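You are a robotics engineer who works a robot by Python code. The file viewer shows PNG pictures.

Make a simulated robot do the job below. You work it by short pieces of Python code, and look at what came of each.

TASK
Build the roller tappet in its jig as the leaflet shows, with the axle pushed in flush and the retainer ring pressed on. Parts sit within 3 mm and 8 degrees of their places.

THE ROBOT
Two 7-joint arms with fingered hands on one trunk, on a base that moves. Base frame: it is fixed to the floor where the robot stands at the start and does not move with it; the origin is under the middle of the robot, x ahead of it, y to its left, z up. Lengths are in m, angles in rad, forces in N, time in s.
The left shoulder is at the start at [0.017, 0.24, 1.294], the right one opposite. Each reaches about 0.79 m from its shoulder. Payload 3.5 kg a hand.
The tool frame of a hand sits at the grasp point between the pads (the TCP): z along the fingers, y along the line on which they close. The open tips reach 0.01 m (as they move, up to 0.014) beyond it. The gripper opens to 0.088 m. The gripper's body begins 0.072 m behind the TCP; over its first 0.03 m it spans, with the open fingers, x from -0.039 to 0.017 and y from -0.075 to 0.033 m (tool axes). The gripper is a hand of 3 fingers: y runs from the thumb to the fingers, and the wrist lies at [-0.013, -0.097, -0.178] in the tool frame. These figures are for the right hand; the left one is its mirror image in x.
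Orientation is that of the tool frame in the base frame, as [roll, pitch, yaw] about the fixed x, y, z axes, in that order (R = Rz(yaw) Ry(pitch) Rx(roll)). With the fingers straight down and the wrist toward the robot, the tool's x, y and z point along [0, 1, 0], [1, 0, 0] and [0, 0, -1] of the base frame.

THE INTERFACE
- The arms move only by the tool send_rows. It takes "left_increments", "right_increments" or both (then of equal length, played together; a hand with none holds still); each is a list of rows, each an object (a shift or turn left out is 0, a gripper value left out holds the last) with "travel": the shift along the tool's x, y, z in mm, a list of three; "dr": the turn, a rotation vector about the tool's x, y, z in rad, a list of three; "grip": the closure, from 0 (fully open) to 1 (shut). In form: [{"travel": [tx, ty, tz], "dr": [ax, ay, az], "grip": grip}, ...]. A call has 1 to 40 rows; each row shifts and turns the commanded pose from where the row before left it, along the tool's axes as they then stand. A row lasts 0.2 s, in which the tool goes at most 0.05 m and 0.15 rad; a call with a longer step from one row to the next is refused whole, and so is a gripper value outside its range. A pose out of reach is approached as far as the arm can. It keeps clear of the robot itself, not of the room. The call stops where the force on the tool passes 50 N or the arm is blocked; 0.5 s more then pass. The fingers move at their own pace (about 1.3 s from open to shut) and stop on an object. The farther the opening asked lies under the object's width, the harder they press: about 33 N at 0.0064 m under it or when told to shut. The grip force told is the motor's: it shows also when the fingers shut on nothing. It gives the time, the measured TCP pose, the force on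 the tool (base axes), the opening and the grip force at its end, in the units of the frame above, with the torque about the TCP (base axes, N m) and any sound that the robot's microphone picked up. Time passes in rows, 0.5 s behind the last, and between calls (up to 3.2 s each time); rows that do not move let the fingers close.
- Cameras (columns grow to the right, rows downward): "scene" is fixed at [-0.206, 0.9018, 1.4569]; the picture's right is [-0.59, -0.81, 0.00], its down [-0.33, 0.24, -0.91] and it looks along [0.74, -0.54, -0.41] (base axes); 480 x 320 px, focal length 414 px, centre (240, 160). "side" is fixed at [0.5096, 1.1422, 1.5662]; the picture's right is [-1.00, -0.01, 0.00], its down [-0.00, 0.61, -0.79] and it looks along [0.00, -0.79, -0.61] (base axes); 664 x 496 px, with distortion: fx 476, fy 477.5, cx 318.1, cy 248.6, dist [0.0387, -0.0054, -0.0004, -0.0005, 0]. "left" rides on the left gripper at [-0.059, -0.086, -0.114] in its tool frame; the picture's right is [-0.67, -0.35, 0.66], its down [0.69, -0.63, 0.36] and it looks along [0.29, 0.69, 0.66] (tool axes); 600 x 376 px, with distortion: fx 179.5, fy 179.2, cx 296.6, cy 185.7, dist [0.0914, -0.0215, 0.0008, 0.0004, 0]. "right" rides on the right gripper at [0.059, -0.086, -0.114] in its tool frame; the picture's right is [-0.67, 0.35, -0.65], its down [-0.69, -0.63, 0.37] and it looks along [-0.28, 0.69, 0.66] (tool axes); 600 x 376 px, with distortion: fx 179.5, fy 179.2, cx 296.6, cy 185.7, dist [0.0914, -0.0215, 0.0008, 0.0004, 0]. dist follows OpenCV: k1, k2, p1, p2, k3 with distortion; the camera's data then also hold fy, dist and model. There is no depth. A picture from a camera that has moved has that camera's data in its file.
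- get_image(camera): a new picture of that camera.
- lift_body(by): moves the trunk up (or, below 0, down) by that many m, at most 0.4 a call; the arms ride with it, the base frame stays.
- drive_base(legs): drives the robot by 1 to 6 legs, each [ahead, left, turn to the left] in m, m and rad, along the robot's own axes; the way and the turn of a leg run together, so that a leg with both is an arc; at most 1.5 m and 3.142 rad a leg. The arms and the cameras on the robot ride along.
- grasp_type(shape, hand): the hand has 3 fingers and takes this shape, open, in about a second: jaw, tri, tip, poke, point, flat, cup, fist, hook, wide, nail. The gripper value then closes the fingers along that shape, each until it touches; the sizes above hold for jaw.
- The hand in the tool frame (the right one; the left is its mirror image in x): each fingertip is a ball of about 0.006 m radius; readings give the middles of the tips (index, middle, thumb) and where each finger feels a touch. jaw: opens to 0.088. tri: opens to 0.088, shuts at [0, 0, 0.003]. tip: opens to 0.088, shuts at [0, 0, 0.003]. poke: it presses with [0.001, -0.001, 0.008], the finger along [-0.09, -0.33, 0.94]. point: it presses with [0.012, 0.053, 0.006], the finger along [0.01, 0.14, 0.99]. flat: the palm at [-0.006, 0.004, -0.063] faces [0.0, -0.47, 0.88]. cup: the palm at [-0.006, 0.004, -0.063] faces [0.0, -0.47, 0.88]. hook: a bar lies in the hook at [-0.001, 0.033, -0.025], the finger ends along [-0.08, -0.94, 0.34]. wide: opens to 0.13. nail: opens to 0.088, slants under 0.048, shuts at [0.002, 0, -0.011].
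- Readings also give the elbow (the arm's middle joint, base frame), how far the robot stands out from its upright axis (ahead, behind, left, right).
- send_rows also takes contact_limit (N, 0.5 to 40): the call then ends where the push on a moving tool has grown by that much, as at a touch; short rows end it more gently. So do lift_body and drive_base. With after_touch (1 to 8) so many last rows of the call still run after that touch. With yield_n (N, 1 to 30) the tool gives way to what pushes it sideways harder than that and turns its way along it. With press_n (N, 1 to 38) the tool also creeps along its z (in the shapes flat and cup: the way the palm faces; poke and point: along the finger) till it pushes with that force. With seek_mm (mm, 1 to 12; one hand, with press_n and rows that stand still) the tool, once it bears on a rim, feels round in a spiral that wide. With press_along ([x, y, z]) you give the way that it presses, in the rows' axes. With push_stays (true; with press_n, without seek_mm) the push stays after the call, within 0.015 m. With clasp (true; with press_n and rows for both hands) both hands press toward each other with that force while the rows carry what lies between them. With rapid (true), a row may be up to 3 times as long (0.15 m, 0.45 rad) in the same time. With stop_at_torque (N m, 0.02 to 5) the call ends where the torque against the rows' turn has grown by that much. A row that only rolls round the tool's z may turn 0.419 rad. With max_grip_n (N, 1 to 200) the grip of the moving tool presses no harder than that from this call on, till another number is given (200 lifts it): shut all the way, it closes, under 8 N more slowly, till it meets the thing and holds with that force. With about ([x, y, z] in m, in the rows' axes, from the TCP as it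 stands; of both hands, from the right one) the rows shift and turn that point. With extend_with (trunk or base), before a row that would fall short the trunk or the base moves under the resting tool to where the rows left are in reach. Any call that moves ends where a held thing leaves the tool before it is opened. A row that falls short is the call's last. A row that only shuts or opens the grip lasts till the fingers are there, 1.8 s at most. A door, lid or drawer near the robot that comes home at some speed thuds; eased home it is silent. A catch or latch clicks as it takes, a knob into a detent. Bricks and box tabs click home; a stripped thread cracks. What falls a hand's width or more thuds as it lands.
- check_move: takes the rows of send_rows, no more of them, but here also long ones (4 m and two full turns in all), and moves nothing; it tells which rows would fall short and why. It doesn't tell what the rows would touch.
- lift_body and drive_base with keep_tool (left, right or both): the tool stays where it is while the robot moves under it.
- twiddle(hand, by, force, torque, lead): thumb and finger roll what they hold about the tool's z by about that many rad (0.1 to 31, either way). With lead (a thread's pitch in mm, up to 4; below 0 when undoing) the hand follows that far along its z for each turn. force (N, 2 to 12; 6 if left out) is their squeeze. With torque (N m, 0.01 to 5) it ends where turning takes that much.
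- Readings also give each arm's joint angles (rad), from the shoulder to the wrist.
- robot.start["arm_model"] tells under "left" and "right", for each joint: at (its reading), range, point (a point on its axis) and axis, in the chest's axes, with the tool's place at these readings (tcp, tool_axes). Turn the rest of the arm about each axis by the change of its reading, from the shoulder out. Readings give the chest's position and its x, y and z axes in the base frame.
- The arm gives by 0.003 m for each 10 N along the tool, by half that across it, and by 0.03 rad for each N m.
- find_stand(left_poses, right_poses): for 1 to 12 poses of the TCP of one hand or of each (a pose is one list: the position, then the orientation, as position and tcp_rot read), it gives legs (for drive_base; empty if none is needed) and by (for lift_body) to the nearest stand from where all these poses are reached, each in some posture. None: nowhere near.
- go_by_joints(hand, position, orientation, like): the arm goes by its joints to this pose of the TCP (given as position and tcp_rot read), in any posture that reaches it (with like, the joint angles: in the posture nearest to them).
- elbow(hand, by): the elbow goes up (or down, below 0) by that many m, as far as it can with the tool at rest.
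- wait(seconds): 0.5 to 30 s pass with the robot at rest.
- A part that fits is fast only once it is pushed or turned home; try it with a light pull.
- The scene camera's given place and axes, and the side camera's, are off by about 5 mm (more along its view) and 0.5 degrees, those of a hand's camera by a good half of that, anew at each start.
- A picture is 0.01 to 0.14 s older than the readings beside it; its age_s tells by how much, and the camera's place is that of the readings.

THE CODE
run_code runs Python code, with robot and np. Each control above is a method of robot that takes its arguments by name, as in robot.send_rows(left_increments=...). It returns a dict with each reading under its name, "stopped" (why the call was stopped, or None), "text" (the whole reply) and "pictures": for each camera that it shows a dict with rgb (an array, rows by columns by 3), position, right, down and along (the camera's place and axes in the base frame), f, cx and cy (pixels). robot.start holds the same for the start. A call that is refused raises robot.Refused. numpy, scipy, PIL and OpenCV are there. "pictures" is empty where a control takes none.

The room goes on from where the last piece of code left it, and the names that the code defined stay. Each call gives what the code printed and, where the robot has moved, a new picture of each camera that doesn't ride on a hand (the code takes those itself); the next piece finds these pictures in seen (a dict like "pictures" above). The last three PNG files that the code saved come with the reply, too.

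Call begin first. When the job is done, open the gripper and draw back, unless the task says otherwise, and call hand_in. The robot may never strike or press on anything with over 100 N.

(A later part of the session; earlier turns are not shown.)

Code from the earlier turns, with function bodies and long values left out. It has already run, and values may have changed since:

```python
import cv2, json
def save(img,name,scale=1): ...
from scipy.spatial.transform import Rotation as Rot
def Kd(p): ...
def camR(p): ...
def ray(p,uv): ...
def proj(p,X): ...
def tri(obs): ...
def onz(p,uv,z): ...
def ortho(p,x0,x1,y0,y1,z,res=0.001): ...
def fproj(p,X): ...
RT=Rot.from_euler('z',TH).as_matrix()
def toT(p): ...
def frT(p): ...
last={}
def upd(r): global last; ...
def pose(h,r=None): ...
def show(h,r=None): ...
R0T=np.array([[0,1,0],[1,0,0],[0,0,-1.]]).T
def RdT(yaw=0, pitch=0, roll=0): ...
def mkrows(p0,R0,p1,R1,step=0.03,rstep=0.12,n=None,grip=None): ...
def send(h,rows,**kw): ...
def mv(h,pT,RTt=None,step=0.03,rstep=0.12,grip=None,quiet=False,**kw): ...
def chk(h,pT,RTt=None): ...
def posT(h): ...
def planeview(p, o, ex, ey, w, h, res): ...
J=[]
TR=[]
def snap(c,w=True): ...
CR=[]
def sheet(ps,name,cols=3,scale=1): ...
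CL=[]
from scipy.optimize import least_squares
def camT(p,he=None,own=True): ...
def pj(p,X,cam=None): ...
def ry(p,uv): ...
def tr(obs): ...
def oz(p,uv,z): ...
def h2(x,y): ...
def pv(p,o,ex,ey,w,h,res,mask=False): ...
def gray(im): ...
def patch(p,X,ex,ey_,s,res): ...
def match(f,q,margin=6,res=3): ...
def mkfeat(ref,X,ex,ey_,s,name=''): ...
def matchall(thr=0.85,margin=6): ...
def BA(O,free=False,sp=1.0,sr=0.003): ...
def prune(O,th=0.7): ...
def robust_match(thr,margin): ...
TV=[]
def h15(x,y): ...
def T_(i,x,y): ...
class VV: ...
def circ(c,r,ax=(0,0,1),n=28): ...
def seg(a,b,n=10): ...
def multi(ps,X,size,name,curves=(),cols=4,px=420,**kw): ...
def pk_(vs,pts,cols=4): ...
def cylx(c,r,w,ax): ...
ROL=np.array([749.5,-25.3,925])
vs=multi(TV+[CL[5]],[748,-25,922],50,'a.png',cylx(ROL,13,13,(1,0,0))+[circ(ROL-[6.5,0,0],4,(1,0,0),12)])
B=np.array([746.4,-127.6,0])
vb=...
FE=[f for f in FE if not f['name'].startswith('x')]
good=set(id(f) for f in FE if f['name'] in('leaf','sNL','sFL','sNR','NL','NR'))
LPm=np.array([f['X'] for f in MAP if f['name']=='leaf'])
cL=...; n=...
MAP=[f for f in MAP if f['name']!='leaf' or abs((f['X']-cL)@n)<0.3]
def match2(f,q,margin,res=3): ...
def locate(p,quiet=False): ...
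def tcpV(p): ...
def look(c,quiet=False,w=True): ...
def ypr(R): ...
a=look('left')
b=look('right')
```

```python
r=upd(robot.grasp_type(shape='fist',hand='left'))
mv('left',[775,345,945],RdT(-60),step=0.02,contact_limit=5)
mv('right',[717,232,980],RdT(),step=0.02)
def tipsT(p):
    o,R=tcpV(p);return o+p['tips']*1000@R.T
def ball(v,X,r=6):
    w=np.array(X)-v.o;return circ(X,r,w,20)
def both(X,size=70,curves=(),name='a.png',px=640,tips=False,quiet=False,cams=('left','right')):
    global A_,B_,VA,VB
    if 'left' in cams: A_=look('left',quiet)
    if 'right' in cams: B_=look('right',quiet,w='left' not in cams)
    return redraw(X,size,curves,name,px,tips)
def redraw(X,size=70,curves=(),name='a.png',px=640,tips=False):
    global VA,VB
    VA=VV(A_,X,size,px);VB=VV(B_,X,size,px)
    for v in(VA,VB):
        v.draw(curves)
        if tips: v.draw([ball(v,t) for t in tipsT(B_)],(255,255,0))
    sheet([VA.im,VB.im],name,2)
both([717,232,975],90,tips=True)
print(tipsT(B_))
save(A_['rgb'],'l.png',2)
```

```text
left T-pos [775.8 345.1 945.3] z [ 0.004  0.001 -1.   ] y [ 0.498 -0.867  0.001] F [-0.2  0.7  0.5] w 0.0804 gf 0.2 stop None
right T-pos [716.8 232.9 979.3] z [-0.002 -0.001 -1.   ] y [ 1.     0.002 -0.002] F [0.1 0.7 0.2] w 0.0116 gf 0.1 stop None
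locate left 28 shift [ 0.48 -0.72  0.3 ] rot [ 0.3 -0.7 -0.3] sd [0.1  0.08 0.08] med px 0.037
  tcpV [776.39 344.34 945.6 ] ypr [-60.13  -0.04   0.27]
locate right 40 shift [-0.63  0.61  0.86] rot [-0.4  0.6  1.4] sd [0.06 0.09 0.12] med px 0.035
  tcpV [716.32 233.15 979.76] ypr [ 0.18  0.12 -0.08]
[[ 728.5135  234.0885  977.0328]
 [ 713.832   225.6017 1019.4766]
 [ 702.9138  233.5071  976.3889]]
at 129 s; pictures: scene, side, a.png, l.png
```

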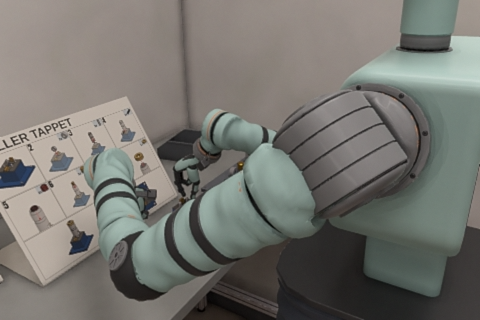

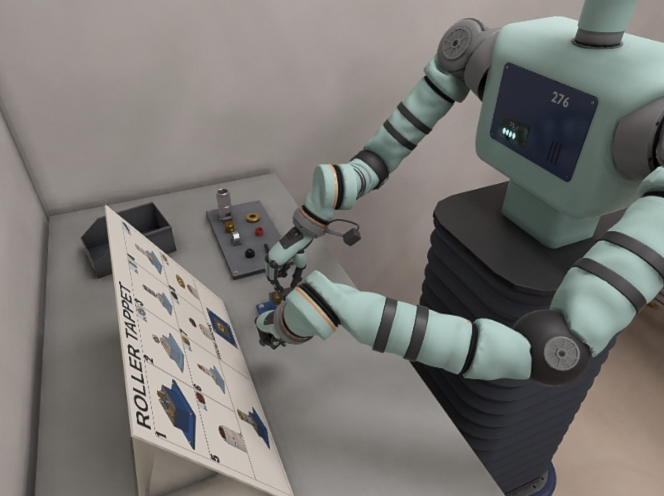

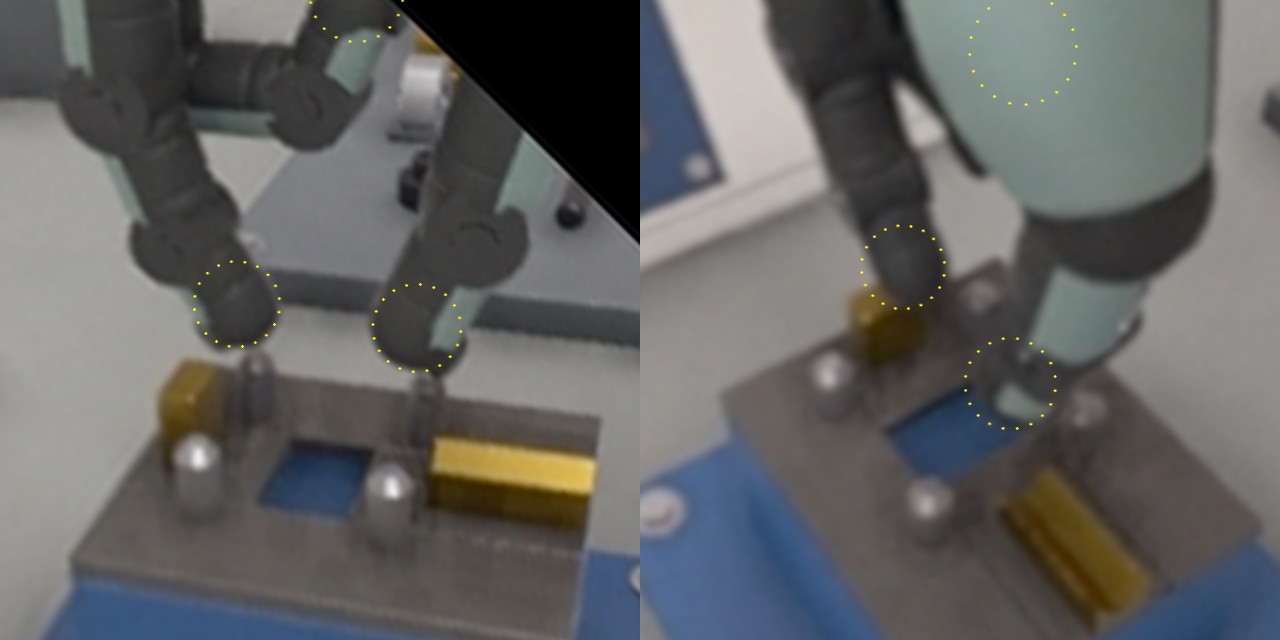

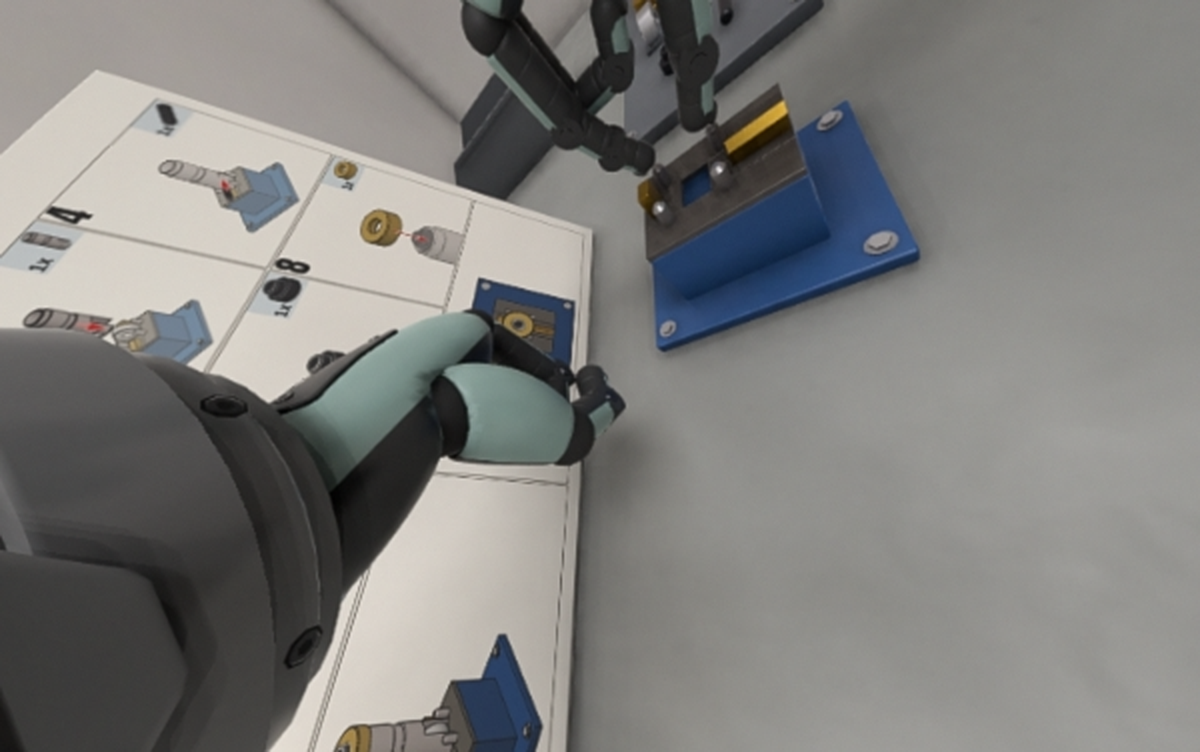

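```python
JC=np.array([717.3,232.2,948.6])
def box(c0,c1,n=8):
    x0,y0,z0=c0;x1,y1,z1=c1;out=[]
    for z in {z0,z1}:
        out+=[seg((x0,y0,z),(x1,y0,z),n),seg((x0,y1,z),(x1,y1,z),n),seg((x0,y0,z),(x0,y1,z),n),seg((x1,y0,z),(x1,y1,z),n)]
    return out
def jigc():
    c=box(JC+[-7,-9.7,0],JC+[7,9.7,0])
    for a in(-1,1):
        for b in(-1,1):
            c+=[circ(JC+[13.5*a,13.5*b,0],3,n=14),circ(JC+[13.5*a,13.5*b,11],1.5,n=8)]
    c+=box(JC+[17.5,-6,0],JC+[23,6,13],5)
    c+=[seg(JC+[-40,s*4.8,5.5],JC+[-16.5,s*4.8,5.5]) for s in(-1,1)]
    return c
JV=[A_,J[2],J[1],CL[6],B_,CR[8],CR[1],CR[6]]
vj=multi(JV[:4],JC+[-6,0,4],72,'a.png',jigc(),cols=2,px=640)
vk=multi(JV[4:],JC+[-6,0,4],72,'b.png',jigc(),cols=2,px=640)
```

```text
at 129 s; pictures: a.png, b.png
```

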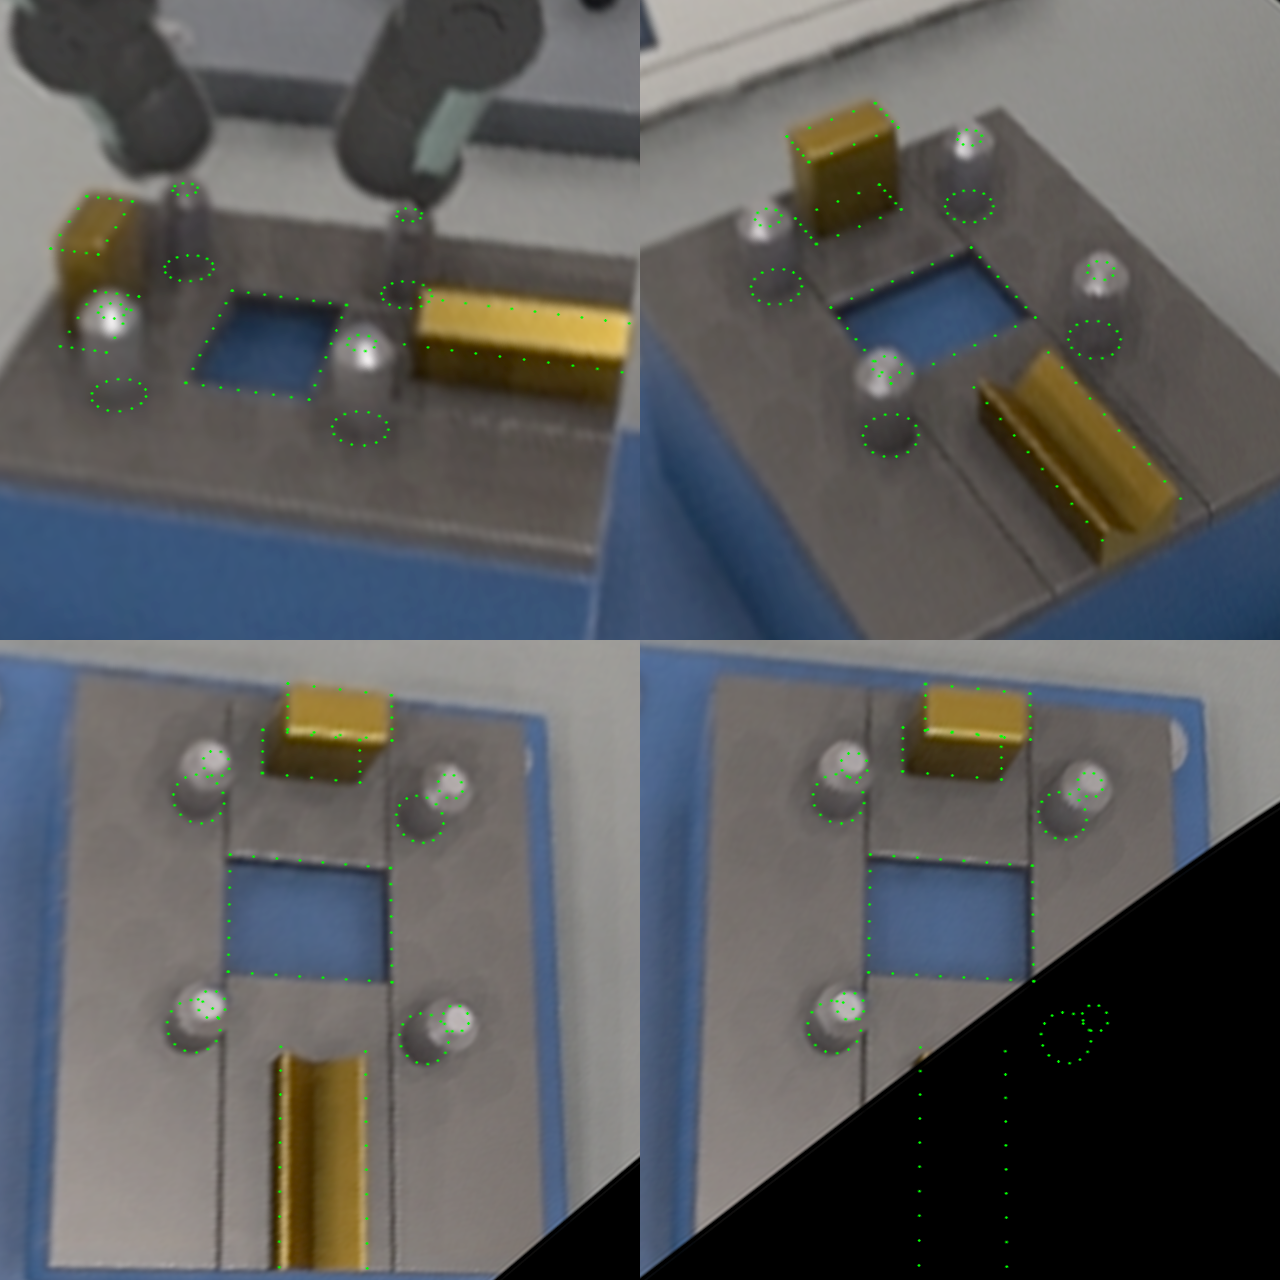

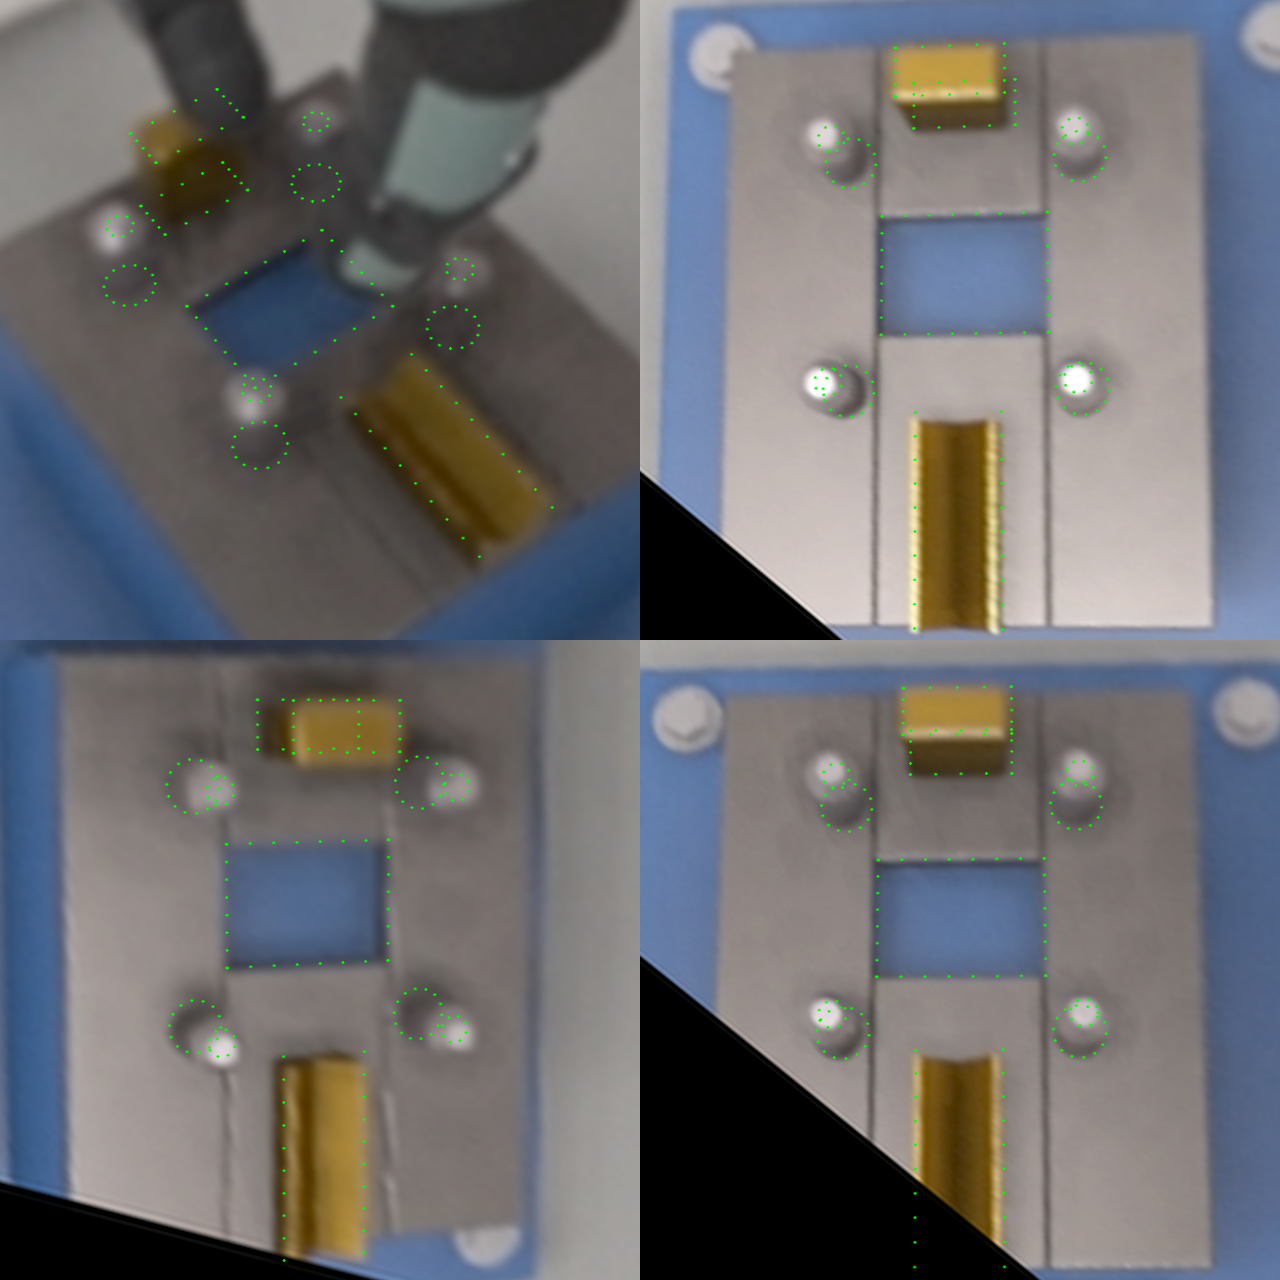

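```python
JC=np.array([717.2,232.35,948.6])
EST={}
def rdT(h): p,R=pose(h);return toT(p)*1000,RT.T@R
def reset(h): p,R=rdT(h);EST[h]=[p,R,0.5,1.7e-6]
def fuse(h,p,R,vp,vr):
    e=EST[h];k=e[2]/(e[2]+vp);e[0]=e[0]+k*(p-e[0]);e[2]*=1-k
    k=e[3]/(e[3]+vr);e[1]=Rot.from_rotvec(k*Rot.from_matrix(R@e[1].T).as_rotvec()).as_matrix()@e[1];e[3]*=1-k
def st(h):
    e=EST[h];p,R=rdT(h)
    print(h,'est',e[0].round(1),ypr(e[1]),'read',p.round(1),'F',np.round(RT.T@np.array(last[h+'_contact_force']),1),'w',last[h+'_grip_width'],'gf',last[h+'_finger_force'],'stop',last['stopped'])
def go(h,pT=None,R=None,d=None,step=20,rstep=0.1,n=None,grip=None,quiet=False,tail=0,**kw):
    e=EST[h];p0,R0=e[0],e[1]
    p1=p0+np.array(d,float) if d is not None else (p0 if pT is None else np.array(pT,float)); R1=R0 if R is None else R
    rows=mkrows(p0/1000,R0,p1/1000,R1,step/1000,rstep,n=n,grip=grip)+[{}]*tail
    for i in range(0,len(rows),40):
        r=send(h,rows[i:i+40],**kw)
        if r['stopped']: break
    pr,Rr_=rdT(h)
    if r['stopped'] or np.linalg.norm(pr-p1)>4 or 'press_n' in kw: reset(h)
    else:
        L=np.linalg.norm(p1-p0);e[0]=p1.copy();e[1]=R1.copy();e[2]+=0.02+min(0.004*L,0.5)**2;e[3]+=1e-7+min(1e-5*L,0.002)**2
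        fuse(h,pr,Rr_,0.5,1.7e-6)
    if not quiet: st(h)
    return r
_look=look
def look(c,quiet=False,w=True):
    p=snap(c,w);x=locate(p,quiet)
    if x is not None:
        o,R=tcpV(p);fuse(c,o,R,0.005,1e-7)
        if not quiet: print('  tcpV',o.round(2),'ypr',ypr(R))
    return p
reset('left');reset('right')
look('left');p=look('right');prev=tcpV(p)[0]
for d in [(0.5,0,0),(0.5,0,0),(0,0.5,0),(0,-1,0),(-1,0,0),(0,0,1),(0,0,10),(0,0,-10),(0,0,0)]:
    go('right',d=d,quiet=True);p=look('right',True);o,R=tcpV(p);print(d,(o-prev).round(2),ypr(R),(rdT('right')[0]-o).round(2));prev=o
```

```text
locate left 28 shift [ 0.52 -0.73  0.22] rot [ 0.3 -0.7 -0.4] sd [0.1  0.08 0.08] med px 0.033
  tcpV [776.43 344.33 945.52] ypr [-60.14  -0.04   0.27]
locate right 40 shift [-0.62  0.53  0.86] rot [-0.3  0.6  1.4] sd [0.06 0.09 0.12] med px 0.033
  tcpV [716.28 233.2  979.86] ypr [ 0.18  0.13 -0.07]
(0.5, 0, 0) [-0.   -0.01 -0.01] [ 0.18  0.13 -0.07] [ 0.63 -0.52 -0.85]
(0.5, 0, 0) [-0.19 -0.77  1.22] [ 0.18  0.13 -0.08] [ 0.68 -0.56 -0.87]
(0, 0.5, 0) [ 0.8  -0.13 -0.19] [ 0.11  0.16 -0.05] [ 0.11  0.34 -0.38]
(0, -1, 0) [ 0.52 -1.15 -1.18] [ 0.12  0.18 -0.08] [0.55 0.43 0.2 ]
(-1, 0, 0) [ 0.01 -0.   -0.63] [ 0.07  0.05 -0.14] [-0.04  1.12 -0.57]
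(0, 0, 1) [ 2.   -1.36 -0.63] [ 0.09  0.19 -0.04] [-0.47  0.83 -0.04]
(0, 0, 10) [-1.19  2.05 11.15] [ 0.04  0.14 -0.12] [-0.85  0.97 -0.08]
(0, 0, -10) [ -1.79   1.34 -11.5 ] [ 0.07  0.1  -0.1 ] [ 0.42 -0.58 -0.39]
(0, 0, 0) [ 0.11 -0.02  0.07] [ 0.07  0.1  -0.1 ] [ 0.4  -0.6  -0.35]
at 138 s; pictures: scene, side
```

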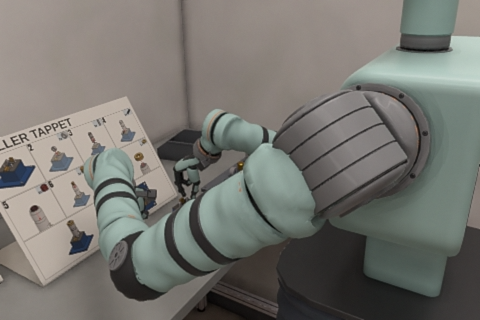

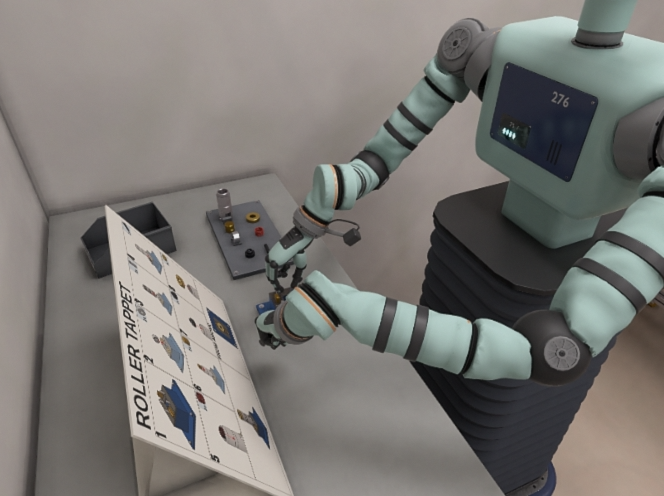

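```python
go('right',d=(0,0,10),quiet=True)
p=look('right',True);prev=tcpV(p)[0];o0=prev.copy();cum=np.zeros(3)
LOG=[]
def trial(d,**kw):
    global prev,cum
    go('right',d=d,quiet=True,**kw);j=last['right_joint angles'];p=look('right',True);o,R=tcpV(p);cum=cum+d
    print(d,kw,'err',(o-prev-d).round(2),'cumerr',(o-o0-cum).round(2),'rd-e',(rdT('right')[0]-o).round(2),ypr(R)[1:],np.array(j),np.round(last['chest position'],4));prev=o
for d in [(0,0,3),(0,0,-3)]*3: trial(np.array(d,float))
for d in [(0,0,3),(0,0,-3)]*2: trial(np.array(d,float),n=6,tail=3)
for d in [(0,0,3),(0,0,-3)]*2: trial(np.array(d,float),n=3,contact_limit=5)
print(last['text'])
```

```text
[0. 0. 3.] {} err [ 2.42  1.04 -0.5 ] cumerr [ 2.42  1.04 -0.5 ] rd-e [-0.66 -0.14 -0.03] [ 0.15 -0.05] [ 0.572  0.297 -0.578  1.845  0.78  -1.984  1.428] [0.0768 0.3743 1.2925]
[ 0.  0. -3.] {} err [-2.68 -2.73 -1.07] cumerr [-0.26 -1.69 -1.57] rd-e [ 0.36  0.47 -0.46] [ 0.16 -0.01] [ 0.567  0.298 -0.583  1.843  0.771 -1.969  1.426] [0.0768 0.3743 1.2925]
[0. 0. 3.] {} err [1.4  2.48 0.05] cumerr [ 1.15  0.79 -1.52] rd-e [-0.54 -0.06  0.29] [ 0.17 -0.07] [ 0.569  0.297 -0.578  1.847  0.777 -1.983  1.428] [0.0769 0.3744 1.2925]
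[ 0.  0. -3.] {} err [ 0.82 -2.67  1.4 ] cumerr [ 1.97 -1.88 -0.11] rd-e [-1.06  0.75 -0.71] [ 0.18 -0.12] [ 0.565  0.297 -0.583  1.845  0.771 -1.972  1.426] [0.0768 0.3744 1.2925]
[0. 0. 3.] {} err [-0.32  1.78 -1.17] cumerr [ 1.65 -0.1  -1.29] rd-e [-0.08  0.53  0.16] [ 0.17 -0.12] [ 0.571  0.293 -0.576  1.845  0.778 -1.984  1.426] [0.0768 0.3743 1.2925]
[ 0.  0. -3.] {} err [-0.67  1.59  0.07] cumerr [ 0.97  1.49 -1.22] rd-e [0.09 0.57 0.29] [ 0.13 -0.09] [ 0.567  0.295 -0.581  1.841  0.771 -1.972  1.424] [0.0768 0.3743 1.2925]
[0. 0. 3.] {'n': 6, 'tail': 3} err [ 1.76  0.24 -0.07] cumerr [ 2.73  1.74 -1.29] rd-e [-1.38 -1.31  0.06] [ 0.09 -0.05] [ 0.571  0.293 -0.574  1.845  0.778 -1.984  1.424] [0.0768 0.3744 1.2925]
[ 0.  0. -3.] {'n': 6, 'tail': 3} err [-1.34 -0.67 -0.16] cumerr [ 1.39  1.07 -1.45] rd-e [-0.03 -0.11 -0.28] [ 0.16 -0.13] [ 0.564  0.295 -0.581  1.845  0.77  -1.974  1.422] [0.0768 0.3744 1.2925]
[0. 0. 3.] {'n': 6, 'tail': 3} err [-0.33 -1.45 -1.36] cumerr [ 1.07 -0.38 -2.81] rd-e [0.14 0.21 0.48] [ 0.08 -0.14] [ 0.567  0.293 -0.574  1.847  0.775 -1.983  1.424] [0.0768 0.3743 1.2925]
[ 0.  0. -3.] {'n': 6, 'tail': 3} err [-0.03  1.02  0.53] cumerr [ 1.04  0.64 -2.28] rd-e [ 0.27 -0.31 -0.05] [ 0.24 -0.11] [ 0.565  0.293 -0.579  1.841  0.768 -1.97   1.421] [0.0768 0.3744 1.2925]
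[0. 0. 3.] {'n': 3, 'contact_limit': 5} err [1.95 0.29 2.37] cumerr [2.99 0.92 0.09] rd-e [-0.63 -0.93 -0.62] [ 0.18 -0.05] [ 0.567  0.29  -0.572  1.847  0.777 -1.986  1.422] [0.0768 0.3743 1.2925]
[ 0.  0. -3.] {'n': 3, 'contact_limit': 5} err [-1.9  -1.97 -1.58] cumerr [ 1.09 -1.04 -1.5 ] rd-e [-0.34  1.07  0.77] [ 0.15 -0.05] [ 0.565  0.293 -0.578  1.841  0.768 -1.972  1.421] [0.0768 0.3744 1.2925]
[0. 0. 3.] {'n': 3, 'contact_limit': 5} err [0.17 1.09 0.34] cumerr [ 1.26  0.05 -1.16] rd-e [-0.1   0.45 -0.67] [ 0.14 -0.15] [ 0.567  0.291 -0.572  1.847  0.775 -1.983  1.421] [0.0768 0.3744 1.2925]
[ 0.  0. -3.] {'n': 3, 'contact_limit': 5} err [ 0.91 -2.06 -0.48] cumerr [ 2.16 -2.01 -1.64] rd-e [-0.56  0.48  0.31] [ 0.15 -0.1 ] [ 0.564  0.293 -0.576  1.841  0.768 -1.97   1.417] [0.0768 0.3744 1.2925]
t: 160.7
left_position: [0.5794, 0.6208, 0.9453]
left_tcp_rot: [3.141, -0.004, 0.923]
left_contact_force: [-0.4, -0.5, -1.0]
left_mean force: [-0.19, 0.02, -0.03]
left_moment: [0.02, 0.03, 0.02]
left_grip_width: 0.0804
left_finger_force: 0.0
left_shape: fist
left_fingertips: [[-0.0056, -0.0051, -0.0483], [0.0079, -0.0051, -0.0488], [-0.0169, 0.0153, -0.0161]]
left_joint angles: [0.812, 0.312, -0.623, 1.232, 1.316, -1.295, -0.066]
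left_elbow: [0.2252, 0.7457, 1.1111]
right_position: [0.5711, 0.4923, 0.9897]
right_tcp_rot: [-3.14, 0.001, 1.974]
right_contact_force: [0.2, 0.7, 0.0]
right_mean force: [-0.32, 0.56, -0.02]
right_moment: [0.01, -0.04, -0.02]
right_grip_width: 0.0116
right_finger_force: 0.1
right_shape: tip
right_fingertips: [[0.0009, 0.0122, 0.0027], [-0.0076, -0.0026, -0.0397], [0.0004, -0.0134, 0.0034]]
right_joint angles: [0.564, 0.293, -0.576, 1.841, 0.768, -1.97, 1.417]
right_elbow: [0.3982, 0.1939, 1.057]
trunk travel left (down, up): [-0.369, 0.086]
robot x, y, heading: [0.0973, 0.3842, 0.406]
stands out: [0.572, 0.264, 0.36, 0.361]
chest position: [0.0768, 0.3744, 1.2925]
chest axes: [[0.9187, 0.3942, -0.0236], [-0.3943, 0.919, 0.0], [0.0217, 0.0093, 0.9997]]
at 161 s; pictures: scene, side
```

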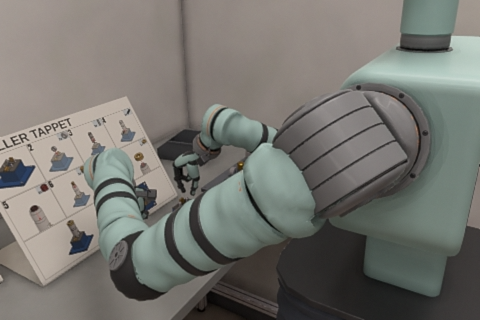

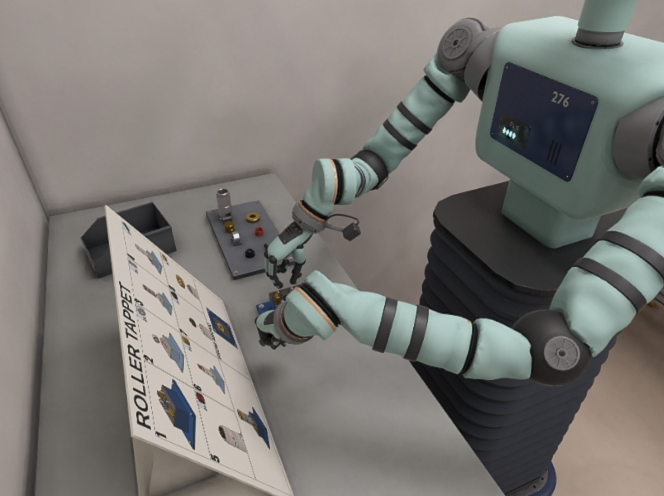

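```python
p=look('right',True);prev=tcpV(p)[0]
for by in [0.005,0.005,0.002,0.001,0.01,-0.01,-0.005,-0.003,-0.002,-0.003]:
    r=upd(robot.lift_body(by=by));p=look('right',True);o,R=tcpV(p)
    print(by,(o-prev).round(2),ypr(R),np.array(last['right_joint angles']),last['chest position'],r['stopped']);prev=o
reset('left');reset('right')
```

```text
0.005 [-2.39  1.97  4.8 ] [ 0.09 -0.21  0.09] [ 0.389 -0.113 -0.246  1.833  0.393 -1.922  0.932] [0.076, 0.374, 1.3002] None
0.005 [ 2.53 -0.26  5.57] [ 0.15 -0.2   0.06] [ 0.518  0.222 -0.51   1.84   0.7   -1.97   1.33 ] [0.0768, 0.3729, 1.3041] None
0.002 [-2.22  0.64  1.73] [ 0.12 -0.26  0.1 ] [ 0.517  0.22  -0.51   1.838  0.7   -1.969  1.33 ] [0.0762, 0.3732, 1.306] None
0.001 [ 3.12 -1.2  -0.97] [ 0.07 -0.24  0.2 ] [ 0.518  0.22  -0.508  1.84   0.702 -1.972  1.33 ] [0.0761, 0.3731, 1.3064] None
0.01 [-2.09 -0.48 11.78] [ 0.07 -0.21  0.14] [ 0.518  0.229 -0.518  1.833  0.703 -1.962  1.335] [0.0742, 0.3732, 1.317] None
-0.01 [-0.12  1.32 -8.97] [ 0.07 -0.12  0.12] [ 0.524  0.229 -0.518  1.834  0.709 -1.969  1.34 ] [0.0755, 0.3732, 1.3072] None
-0.005 [-0.07  0.05 -5.11] [ 0.13 -0.05  0.09] [ 0.522  0.229 -0.518  1.834  0.705 -1.965  1.339] [0.0756, 0.373, 1.3034] None
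-0.003 [ 0.5   0.13 -2.99] [ 0.19 -0.07  0.04] [ 0.522  0.229 -0.517  1.838  0.707 -1.969  1.339] [0.0766, 0.3745, 1.2993] None
-0.002 [-0.43 -0.01 -1.87] [ 0.08 -0.26  0.09] [ 0.52   0.229 -0.52   1.834  0.702 -1.963  1.339] [0.0766, 0.3745, 1.2993] None
-0.003 [ 0.68 -0.61 -4.66] [ 0.07 -0.09  0.05] [ 0.522  0.229 -0.518  1.843  0.707 -1.974  1.344] [0.0778, 0.3745, 1.2942] None
at 174 s; pictures: scene, side
```

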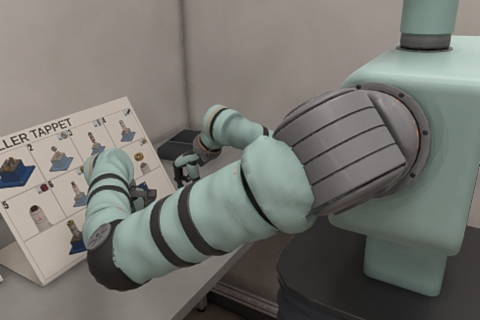

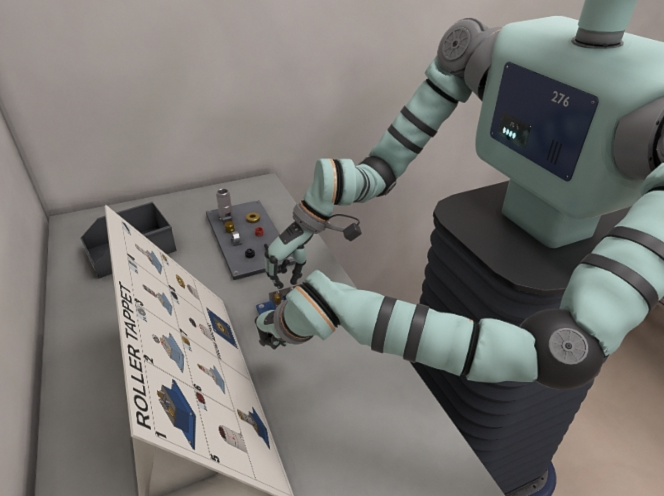

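```python
p=look('right',True);prev=tcpV(p)[0];o0=prev.copy();cum=np.zeros(3)
def trial(d,**kw):
    global prev,cum
    go('right',d=d,quiet=True,**kw);j=last['right_joint angles'];p=look('right',True,w=False);o,R=tcpV(p);cum=cum+d
    print(d,kw,'moved',(o-prev).round(2),'cumerr',(o-o0-cum).round(2),np.round(np.degrees(j),1));prev=o
for i in range(10): trial(np.array([0,0,-0.3]))
for i in range(4): trial(np.array([0,0,-0.1]))
for i in range(4): trial(np.array([0,0,0.]),n=5)
for i in range(4): trial(np.array([0,0,1.]),n=10)
```

```text
[ 0.   0.  -0.3] {} moved [ 0.05 -0.    0.  ] cumerr [ 0.05 -0.    0.3 ] [  29.9   13.1  -29.7  105.6   40.5 -113.1   77. ]
[ 0.   0.  -0.3] {} moved [ 0.89 -0.54  0.69] cumerr [ 0.94 -0.54  1.3 ] [  29.9   13.2  -29.7  105.5   40.5 -112.9   76.9]
[ 0.   0.  -0.3] {} moved [ 0.09  2.02 -0.06] cumerr [1.03 1.49 1.54] [  29.9   13.2  -29.8  105.5   40.4 -112.8   76.9]
[ 0.   0.  -0.3] {} moved [-2.25 -1.29 -1.3 ] cumerr [-1.22  0.19  0.54] [  29.9   13.2  -29.8  105.4   40.3 -112.6   76.8]
[ 0.   0.  -0.3] {} moved [ 0.03  0.04 -0.04] cumerr [-1.19  0.23  0.8 ] [  29.8   13.2  -29.8  105.4   40.3 -112.6   76.8]
[ 0.   0.  -0.3] {} moved [ 0.07 -0.15  0.02] cumerr [-1.12  0.09  1.12] [  29.8   13.2  -29.8  105.4   40.3 -112.6   76.8]
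[ 0.   0.  -0.3] {} moved [ 0.04  0.1  -0.  ] cumerr [-1.08  0.19  1.41] [  29.8   13.2  -29.8  105.4   40.3 -112.6   76.8]
[ 0.   0.  -0.3] {} moved [ 0.1  -0.41 -0.52] cumerr [-0.98 -0.22  1.2 ] [  29.8   13.3  -29.9  105.3   40.3 -112.5   76.8]
[ 0.   0.  -0.3] {} moved [ 1.32  1.68 -0.72] cumerr [0.33 1.46 0.78] [  29.8   13.3  -30.   105.3   40.2 -112.4   76.8]
[ 0.   0.  -0.3] {} moved [-0.03  0.04  0.02] cumerr [0.3 1.5 1.1] [  29.8   13.3  -30.   105.3   40.2 -112.4   76.8]
[ 0.   0.  -0.1] {} moved [-0.    0.02  0.03] cumerr [0.3  1.52 1.23] [  29.8   13.3  -29.9  105.3   40.2 -112.4   76.8]
[ 0.   0.  -0.1] {} moved [ 1.14  0.08 -1.55] cumerr [ 1.44  1.59 -0.21] [  29.9   13.3  -30.   104.9   40.1 -112.1   76.7]
[ 0.   0.  -0.1] {} moved [0.18 0.08 0.13] cumerr [1.62 1.67 0.02] [  29.9   13.3  -30.   105.    40.1 -112.1   76.7]
[ 0.   0.  -0.1] {} moved [-0.06 -0.02  0.01] cumerr [1.57 1.65 0.13] [  29.9   13.3  -30.   105.    40.1 -112.1   76.7]
[0. 0. 0.] {'n': 5} moved [0.04 0.11 0.01] cumerr [1.61 1.77 0.14] [  29.9   13.3  -30.   105.    40.1 -112.1   76.7]
[0. 0. 0.] {'n': 5} moved [ 0.02 -0.01  0.  ] cumerr [1.62 1.75 0.14] [  29.9   13.3  -30.   105.    40.1 -112.1   76.7]
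[0. 0. 0.] {'n': 5} moved [-0.02  0.01 -0.01] cumerr [1.61 1.76 0.13] [  29.9   13.3  -30.   105.    40.1 -112.1   76.7]
[0. 0. 0.] {'n': 5} moved [0.01 0.01 0.01] cumerr [1.62 1.77 0.14] [  29.9   13.3  -30.   105.    40.1 -112.1   76.7]
[0. 0. 1.] {'n': 10} moved [-1.63 -1.23  3.85] cumerr [-0.01  0.54  2.99] [  29.8   13.2  -29.9  105.3   40.2 -112.4   76.8]
[0. 0. 1.] {'n': 10} moved [ 1.07 -1.44 -1.72] cumerr [ 1.06 -0.9   0.27] [  29.8   13.2  -29.7  105.4   40.3 -112.7   76.8]
[0. 0. 1.] {'n': 10} moved [-0.62 -0.09  0.88] cumerr [ 0.44 -0.99  0.15] [  29.9   13.1  -29.6  105.5   40.4 -112.9   76.8]
[0. 0. 1.] {'n': 10} moved [-3.19  2.29  0.88] cumerr [-2.75  1.3   0.03] [  29.9   12.9  -29.5  105.6   40.5 -113.3   76.9]
at 193 s; pictures: scene, side
```

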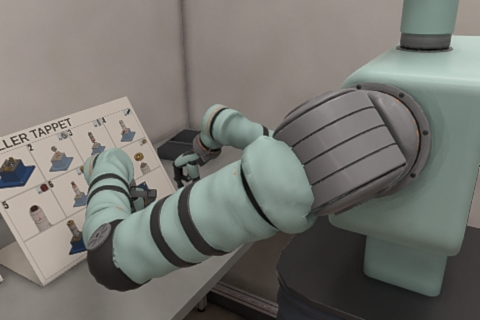

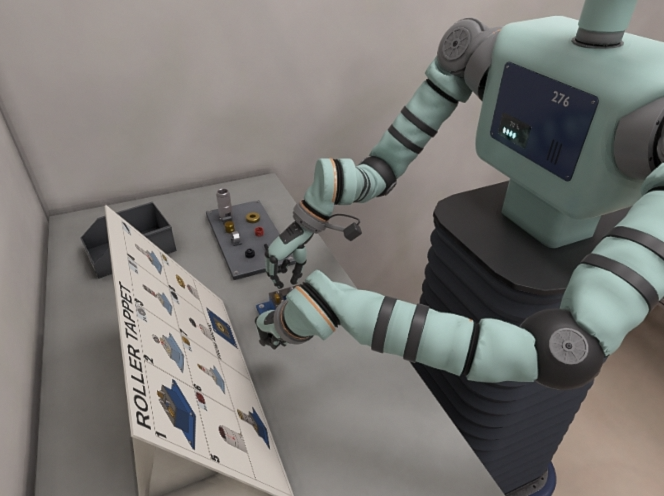

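```python
def go(h,pT=None,R=None,d=None,step=20,rstep=0.1,n=None,grip=None,quiet=False,tail=0,**kw):
    e=EST[h];p0,R0=e[0],e[1]
    p1=p0+np.array(d,float) if d is not None else (p0 if pT is None else np.array(pT,float)); R1=R0 if R is None else R
    rows=mkrows(p0/1000,R0,p1/1000,R1,step/1000,rstep,n=n,grip=grip)+[{}]*tail
    for i in range(0,len(rows),40):
        r=send(h,rows[i:i+40],**kw)
        if r['stopped']: break
    pr,Rr_=rdT(h)
    if r['stopped'] or np.linalg.norm(pr-p1)>6 or 'press_n' in kw: reset(h)
    else:
        L=np.linalg.norm(p1-p0);ang=np.linalg.norm(Rot.from_matrix(R0.T@R1).as_rotvec())
        e[0]=p1.copy();e[1]=R1.copy();e[2]+=0.003+min(0.003*L,0.5)**2;e[3]+=2e-8+min(3e-6*L+0.001*ang,0.002)**2
        if L>0.4 or ang>0.002:
            F=np.linalg.norm(r[h+'_contact_force'])
            fuse(h,pr,Rr_,1.3+(0.2*F)**2*(F>2.5),1e-5)
    if not quiet: st(h)
    return r
def reset(h): p,R=rdT(h);EST[h]=[p,R,1.3,1e-5]
def look(c,quiet=False,w=True):
    p=snap(c,w);x=locate(p,quiet)
    if x is not None:
        o,R=tcpV(p);fuse(c,EST[c][0],R,1e9,1e-6)
        if not quiet: print('  tcpV',o.round(2),'ypr',ypr(R))
    return p
reset('right');reset('left');look('right');look('left')
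ROL=np.array([748.8,-27.1,924.2])
go('right',[720,200,1030],RdT())
go('right',[748.8,-27,1010],RdT(),grip=0.68,step=30)
go('right',[748.8,-27.4,960],RdT())
b=snap('right');print(b['tips'])
def rolc(c,yaw=0):
    ax=np.array([np.cos(np.radians(yaw)),np.sin(np.radians(yaw)),0]);return cylx(c,13,12.5,ax)+[circ(np.array(c)-6.25*ax,4,ax,12)]
v=VV(b,ROL+[0,0,15],80,700).draw(rolc(ROL));v.draw([ball(v,t) for t in tipsT(b)],(255,255,0));save(v.im,'a.png')
vs=multi(TV+[CL[5]],[748,-25,922],50,'b.png',rolc(ROL))
```

```text
locate right 40 shift [-0.44 -0.27 -0.07] rot [0.1 1.8 0. ] sd [0.06 0.09 0.13] med px 0.031
  tcpV [715.44 232.08 989.43] ypr [ 0.1  -0.16  0.12]
locate left 28 shift [ 0.49 -0.84 -0.16] rot [-1.3  1.   0.9] sd [0.1  0.08 0.08] med px 0.045
  tcpV [775.14 342.79 943.74] ypr [-60.06  -0.07   0.14]
right est [ 721.1  199.4 1030.2] [ 0.01 -0.02  0.02] read [ 722.2  198.8 1030.4] F [ 0.1  0.2 -0.7] w 0.0116 gf 0.0 stop None
right est [ 749.1  -27.2 1010.1] [ 0.01 -0.02  0.03] read [ 749.5  -27.6 1010.2] F [ 0.1 -0.7  0.4] w 0.0255 gf 0.0 stop None
right est [748.5 -27.5 959.9] [ 0.01  0.03 -0.  ] read [747.8 -27.7 959.6] F [ 0.5 -0.   0.2] w 0.0255 gf 0.1 stop None
[[ 0.      0.0205  0.0028]
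 [-0.0076 -0.0026 -0.0397]
 [ 0.0003 -0.0199  0.003 ]]
at 199 s; pictures: scene, side, a.png, b.png
```

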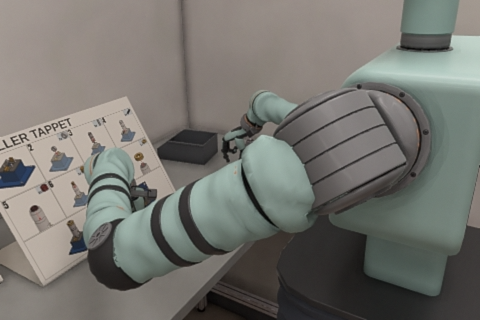

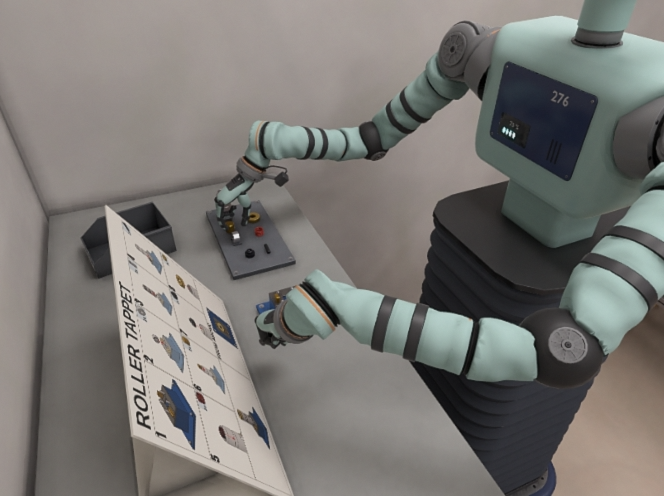

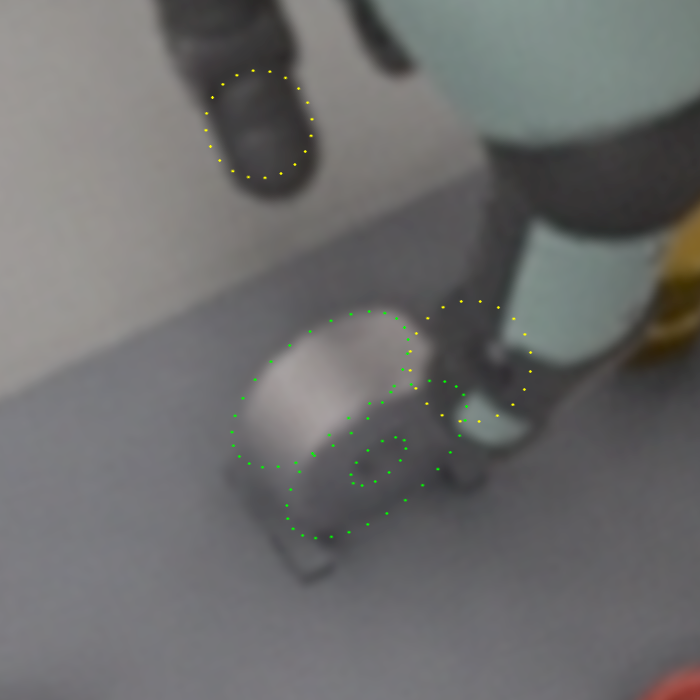

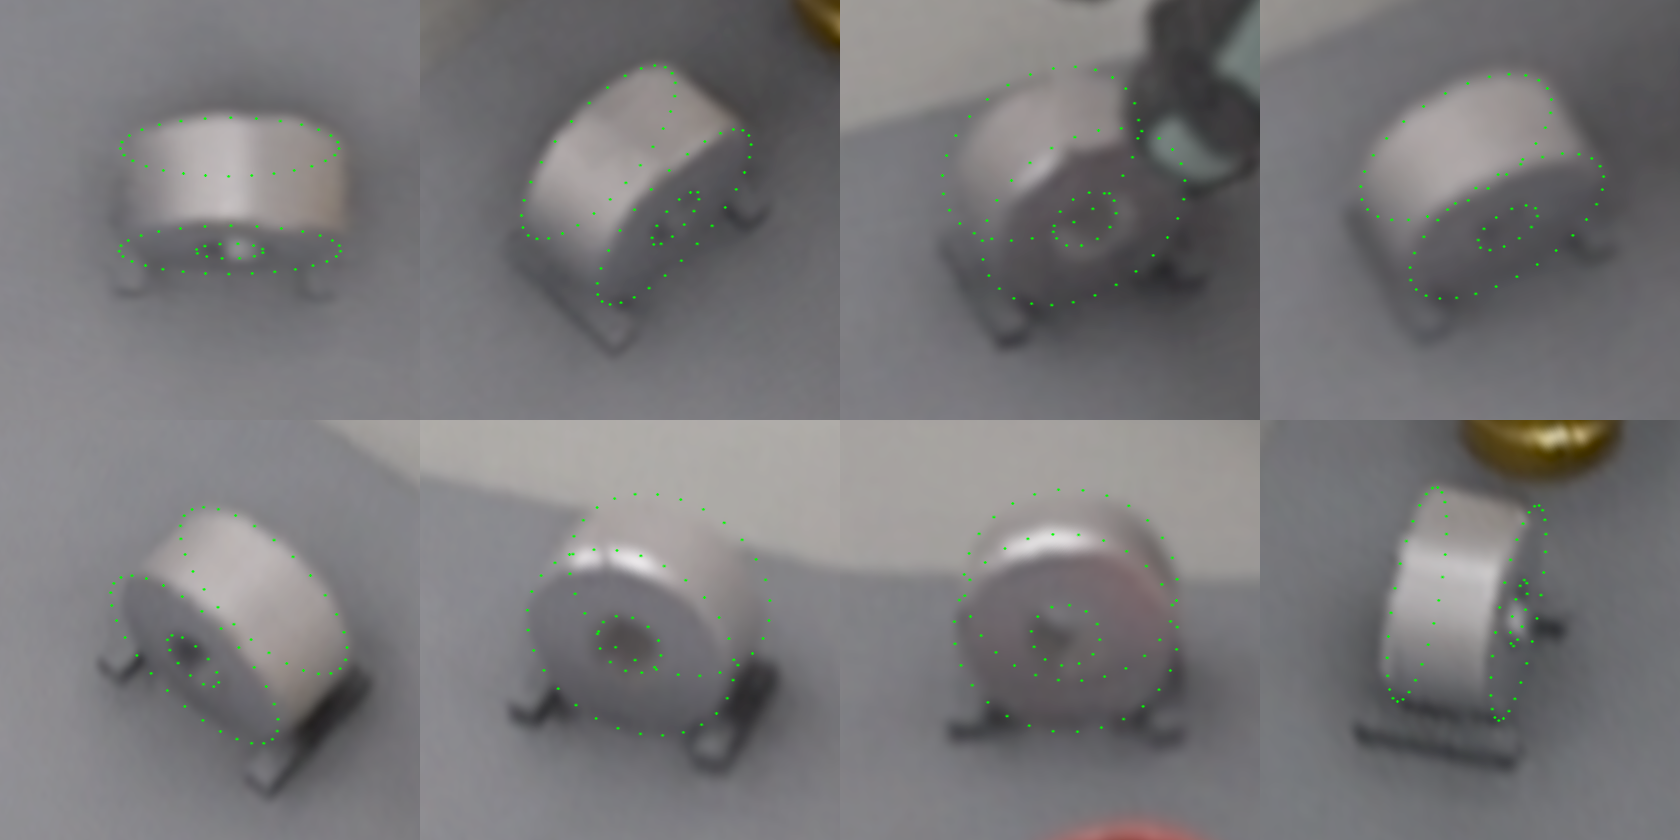

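```python
def settle(h,tgt,tol=(0.7,0.7,0.7),vis=False,tries=15,R=None,verbose=True,**kw):
    tgt=np.array(tgt,float);tol=np.array(tol,float)
    for i in range(tries):
        if vis:
            p=look(h,True,w=False);cur=tcpV(p)[0]
        else: cur=rdT(h)[0]
        e=cur-tgt
        if np.all(np.abs(e)<=tol): break
        t=tgt.copy()
        if np.linalg.norm(t-EST[h][0])<0.6:
            dv=-e/np.linalg.norm(e);t=EST[h][0]+0.7*dv
        r=go(h,t,R,quiet=True,**kw)
        if r['stopped']: print('stopped',r['stopped']);break
    if verbose: print('settle',i,'err',e.round(2),'F',np.round(RT.T@np.array(last[h+'_contact_force']),1))
    return e
go('right',[748.8,-27.4,936.5],RdT(-1),step=6,contact_limit=4)
settle('right',[748.8,-27.4,936.0],R=RdT(-1))
b=snap('right')
v=VV(b,ROL+[0,0,8],60,700).draw(rolc(ROL));v.draw([ball(v,t) for t in tipsT(b)],(255,255,0));save(v.im,'a.png')
```

```text
right est [748.7 -27.3 936.3] [-0.98 -0.02 -0.01] read [748.5 -27.1 935.7] F [ 0.4  0.6 -0.5] w 0.0255 gf 0.0 stop None
settle 0 err [-0.29  0.28 -0.3 ] F [ 0.4  0.6 -0.5]
at 200 s; pictures: scene, side, a.png
```

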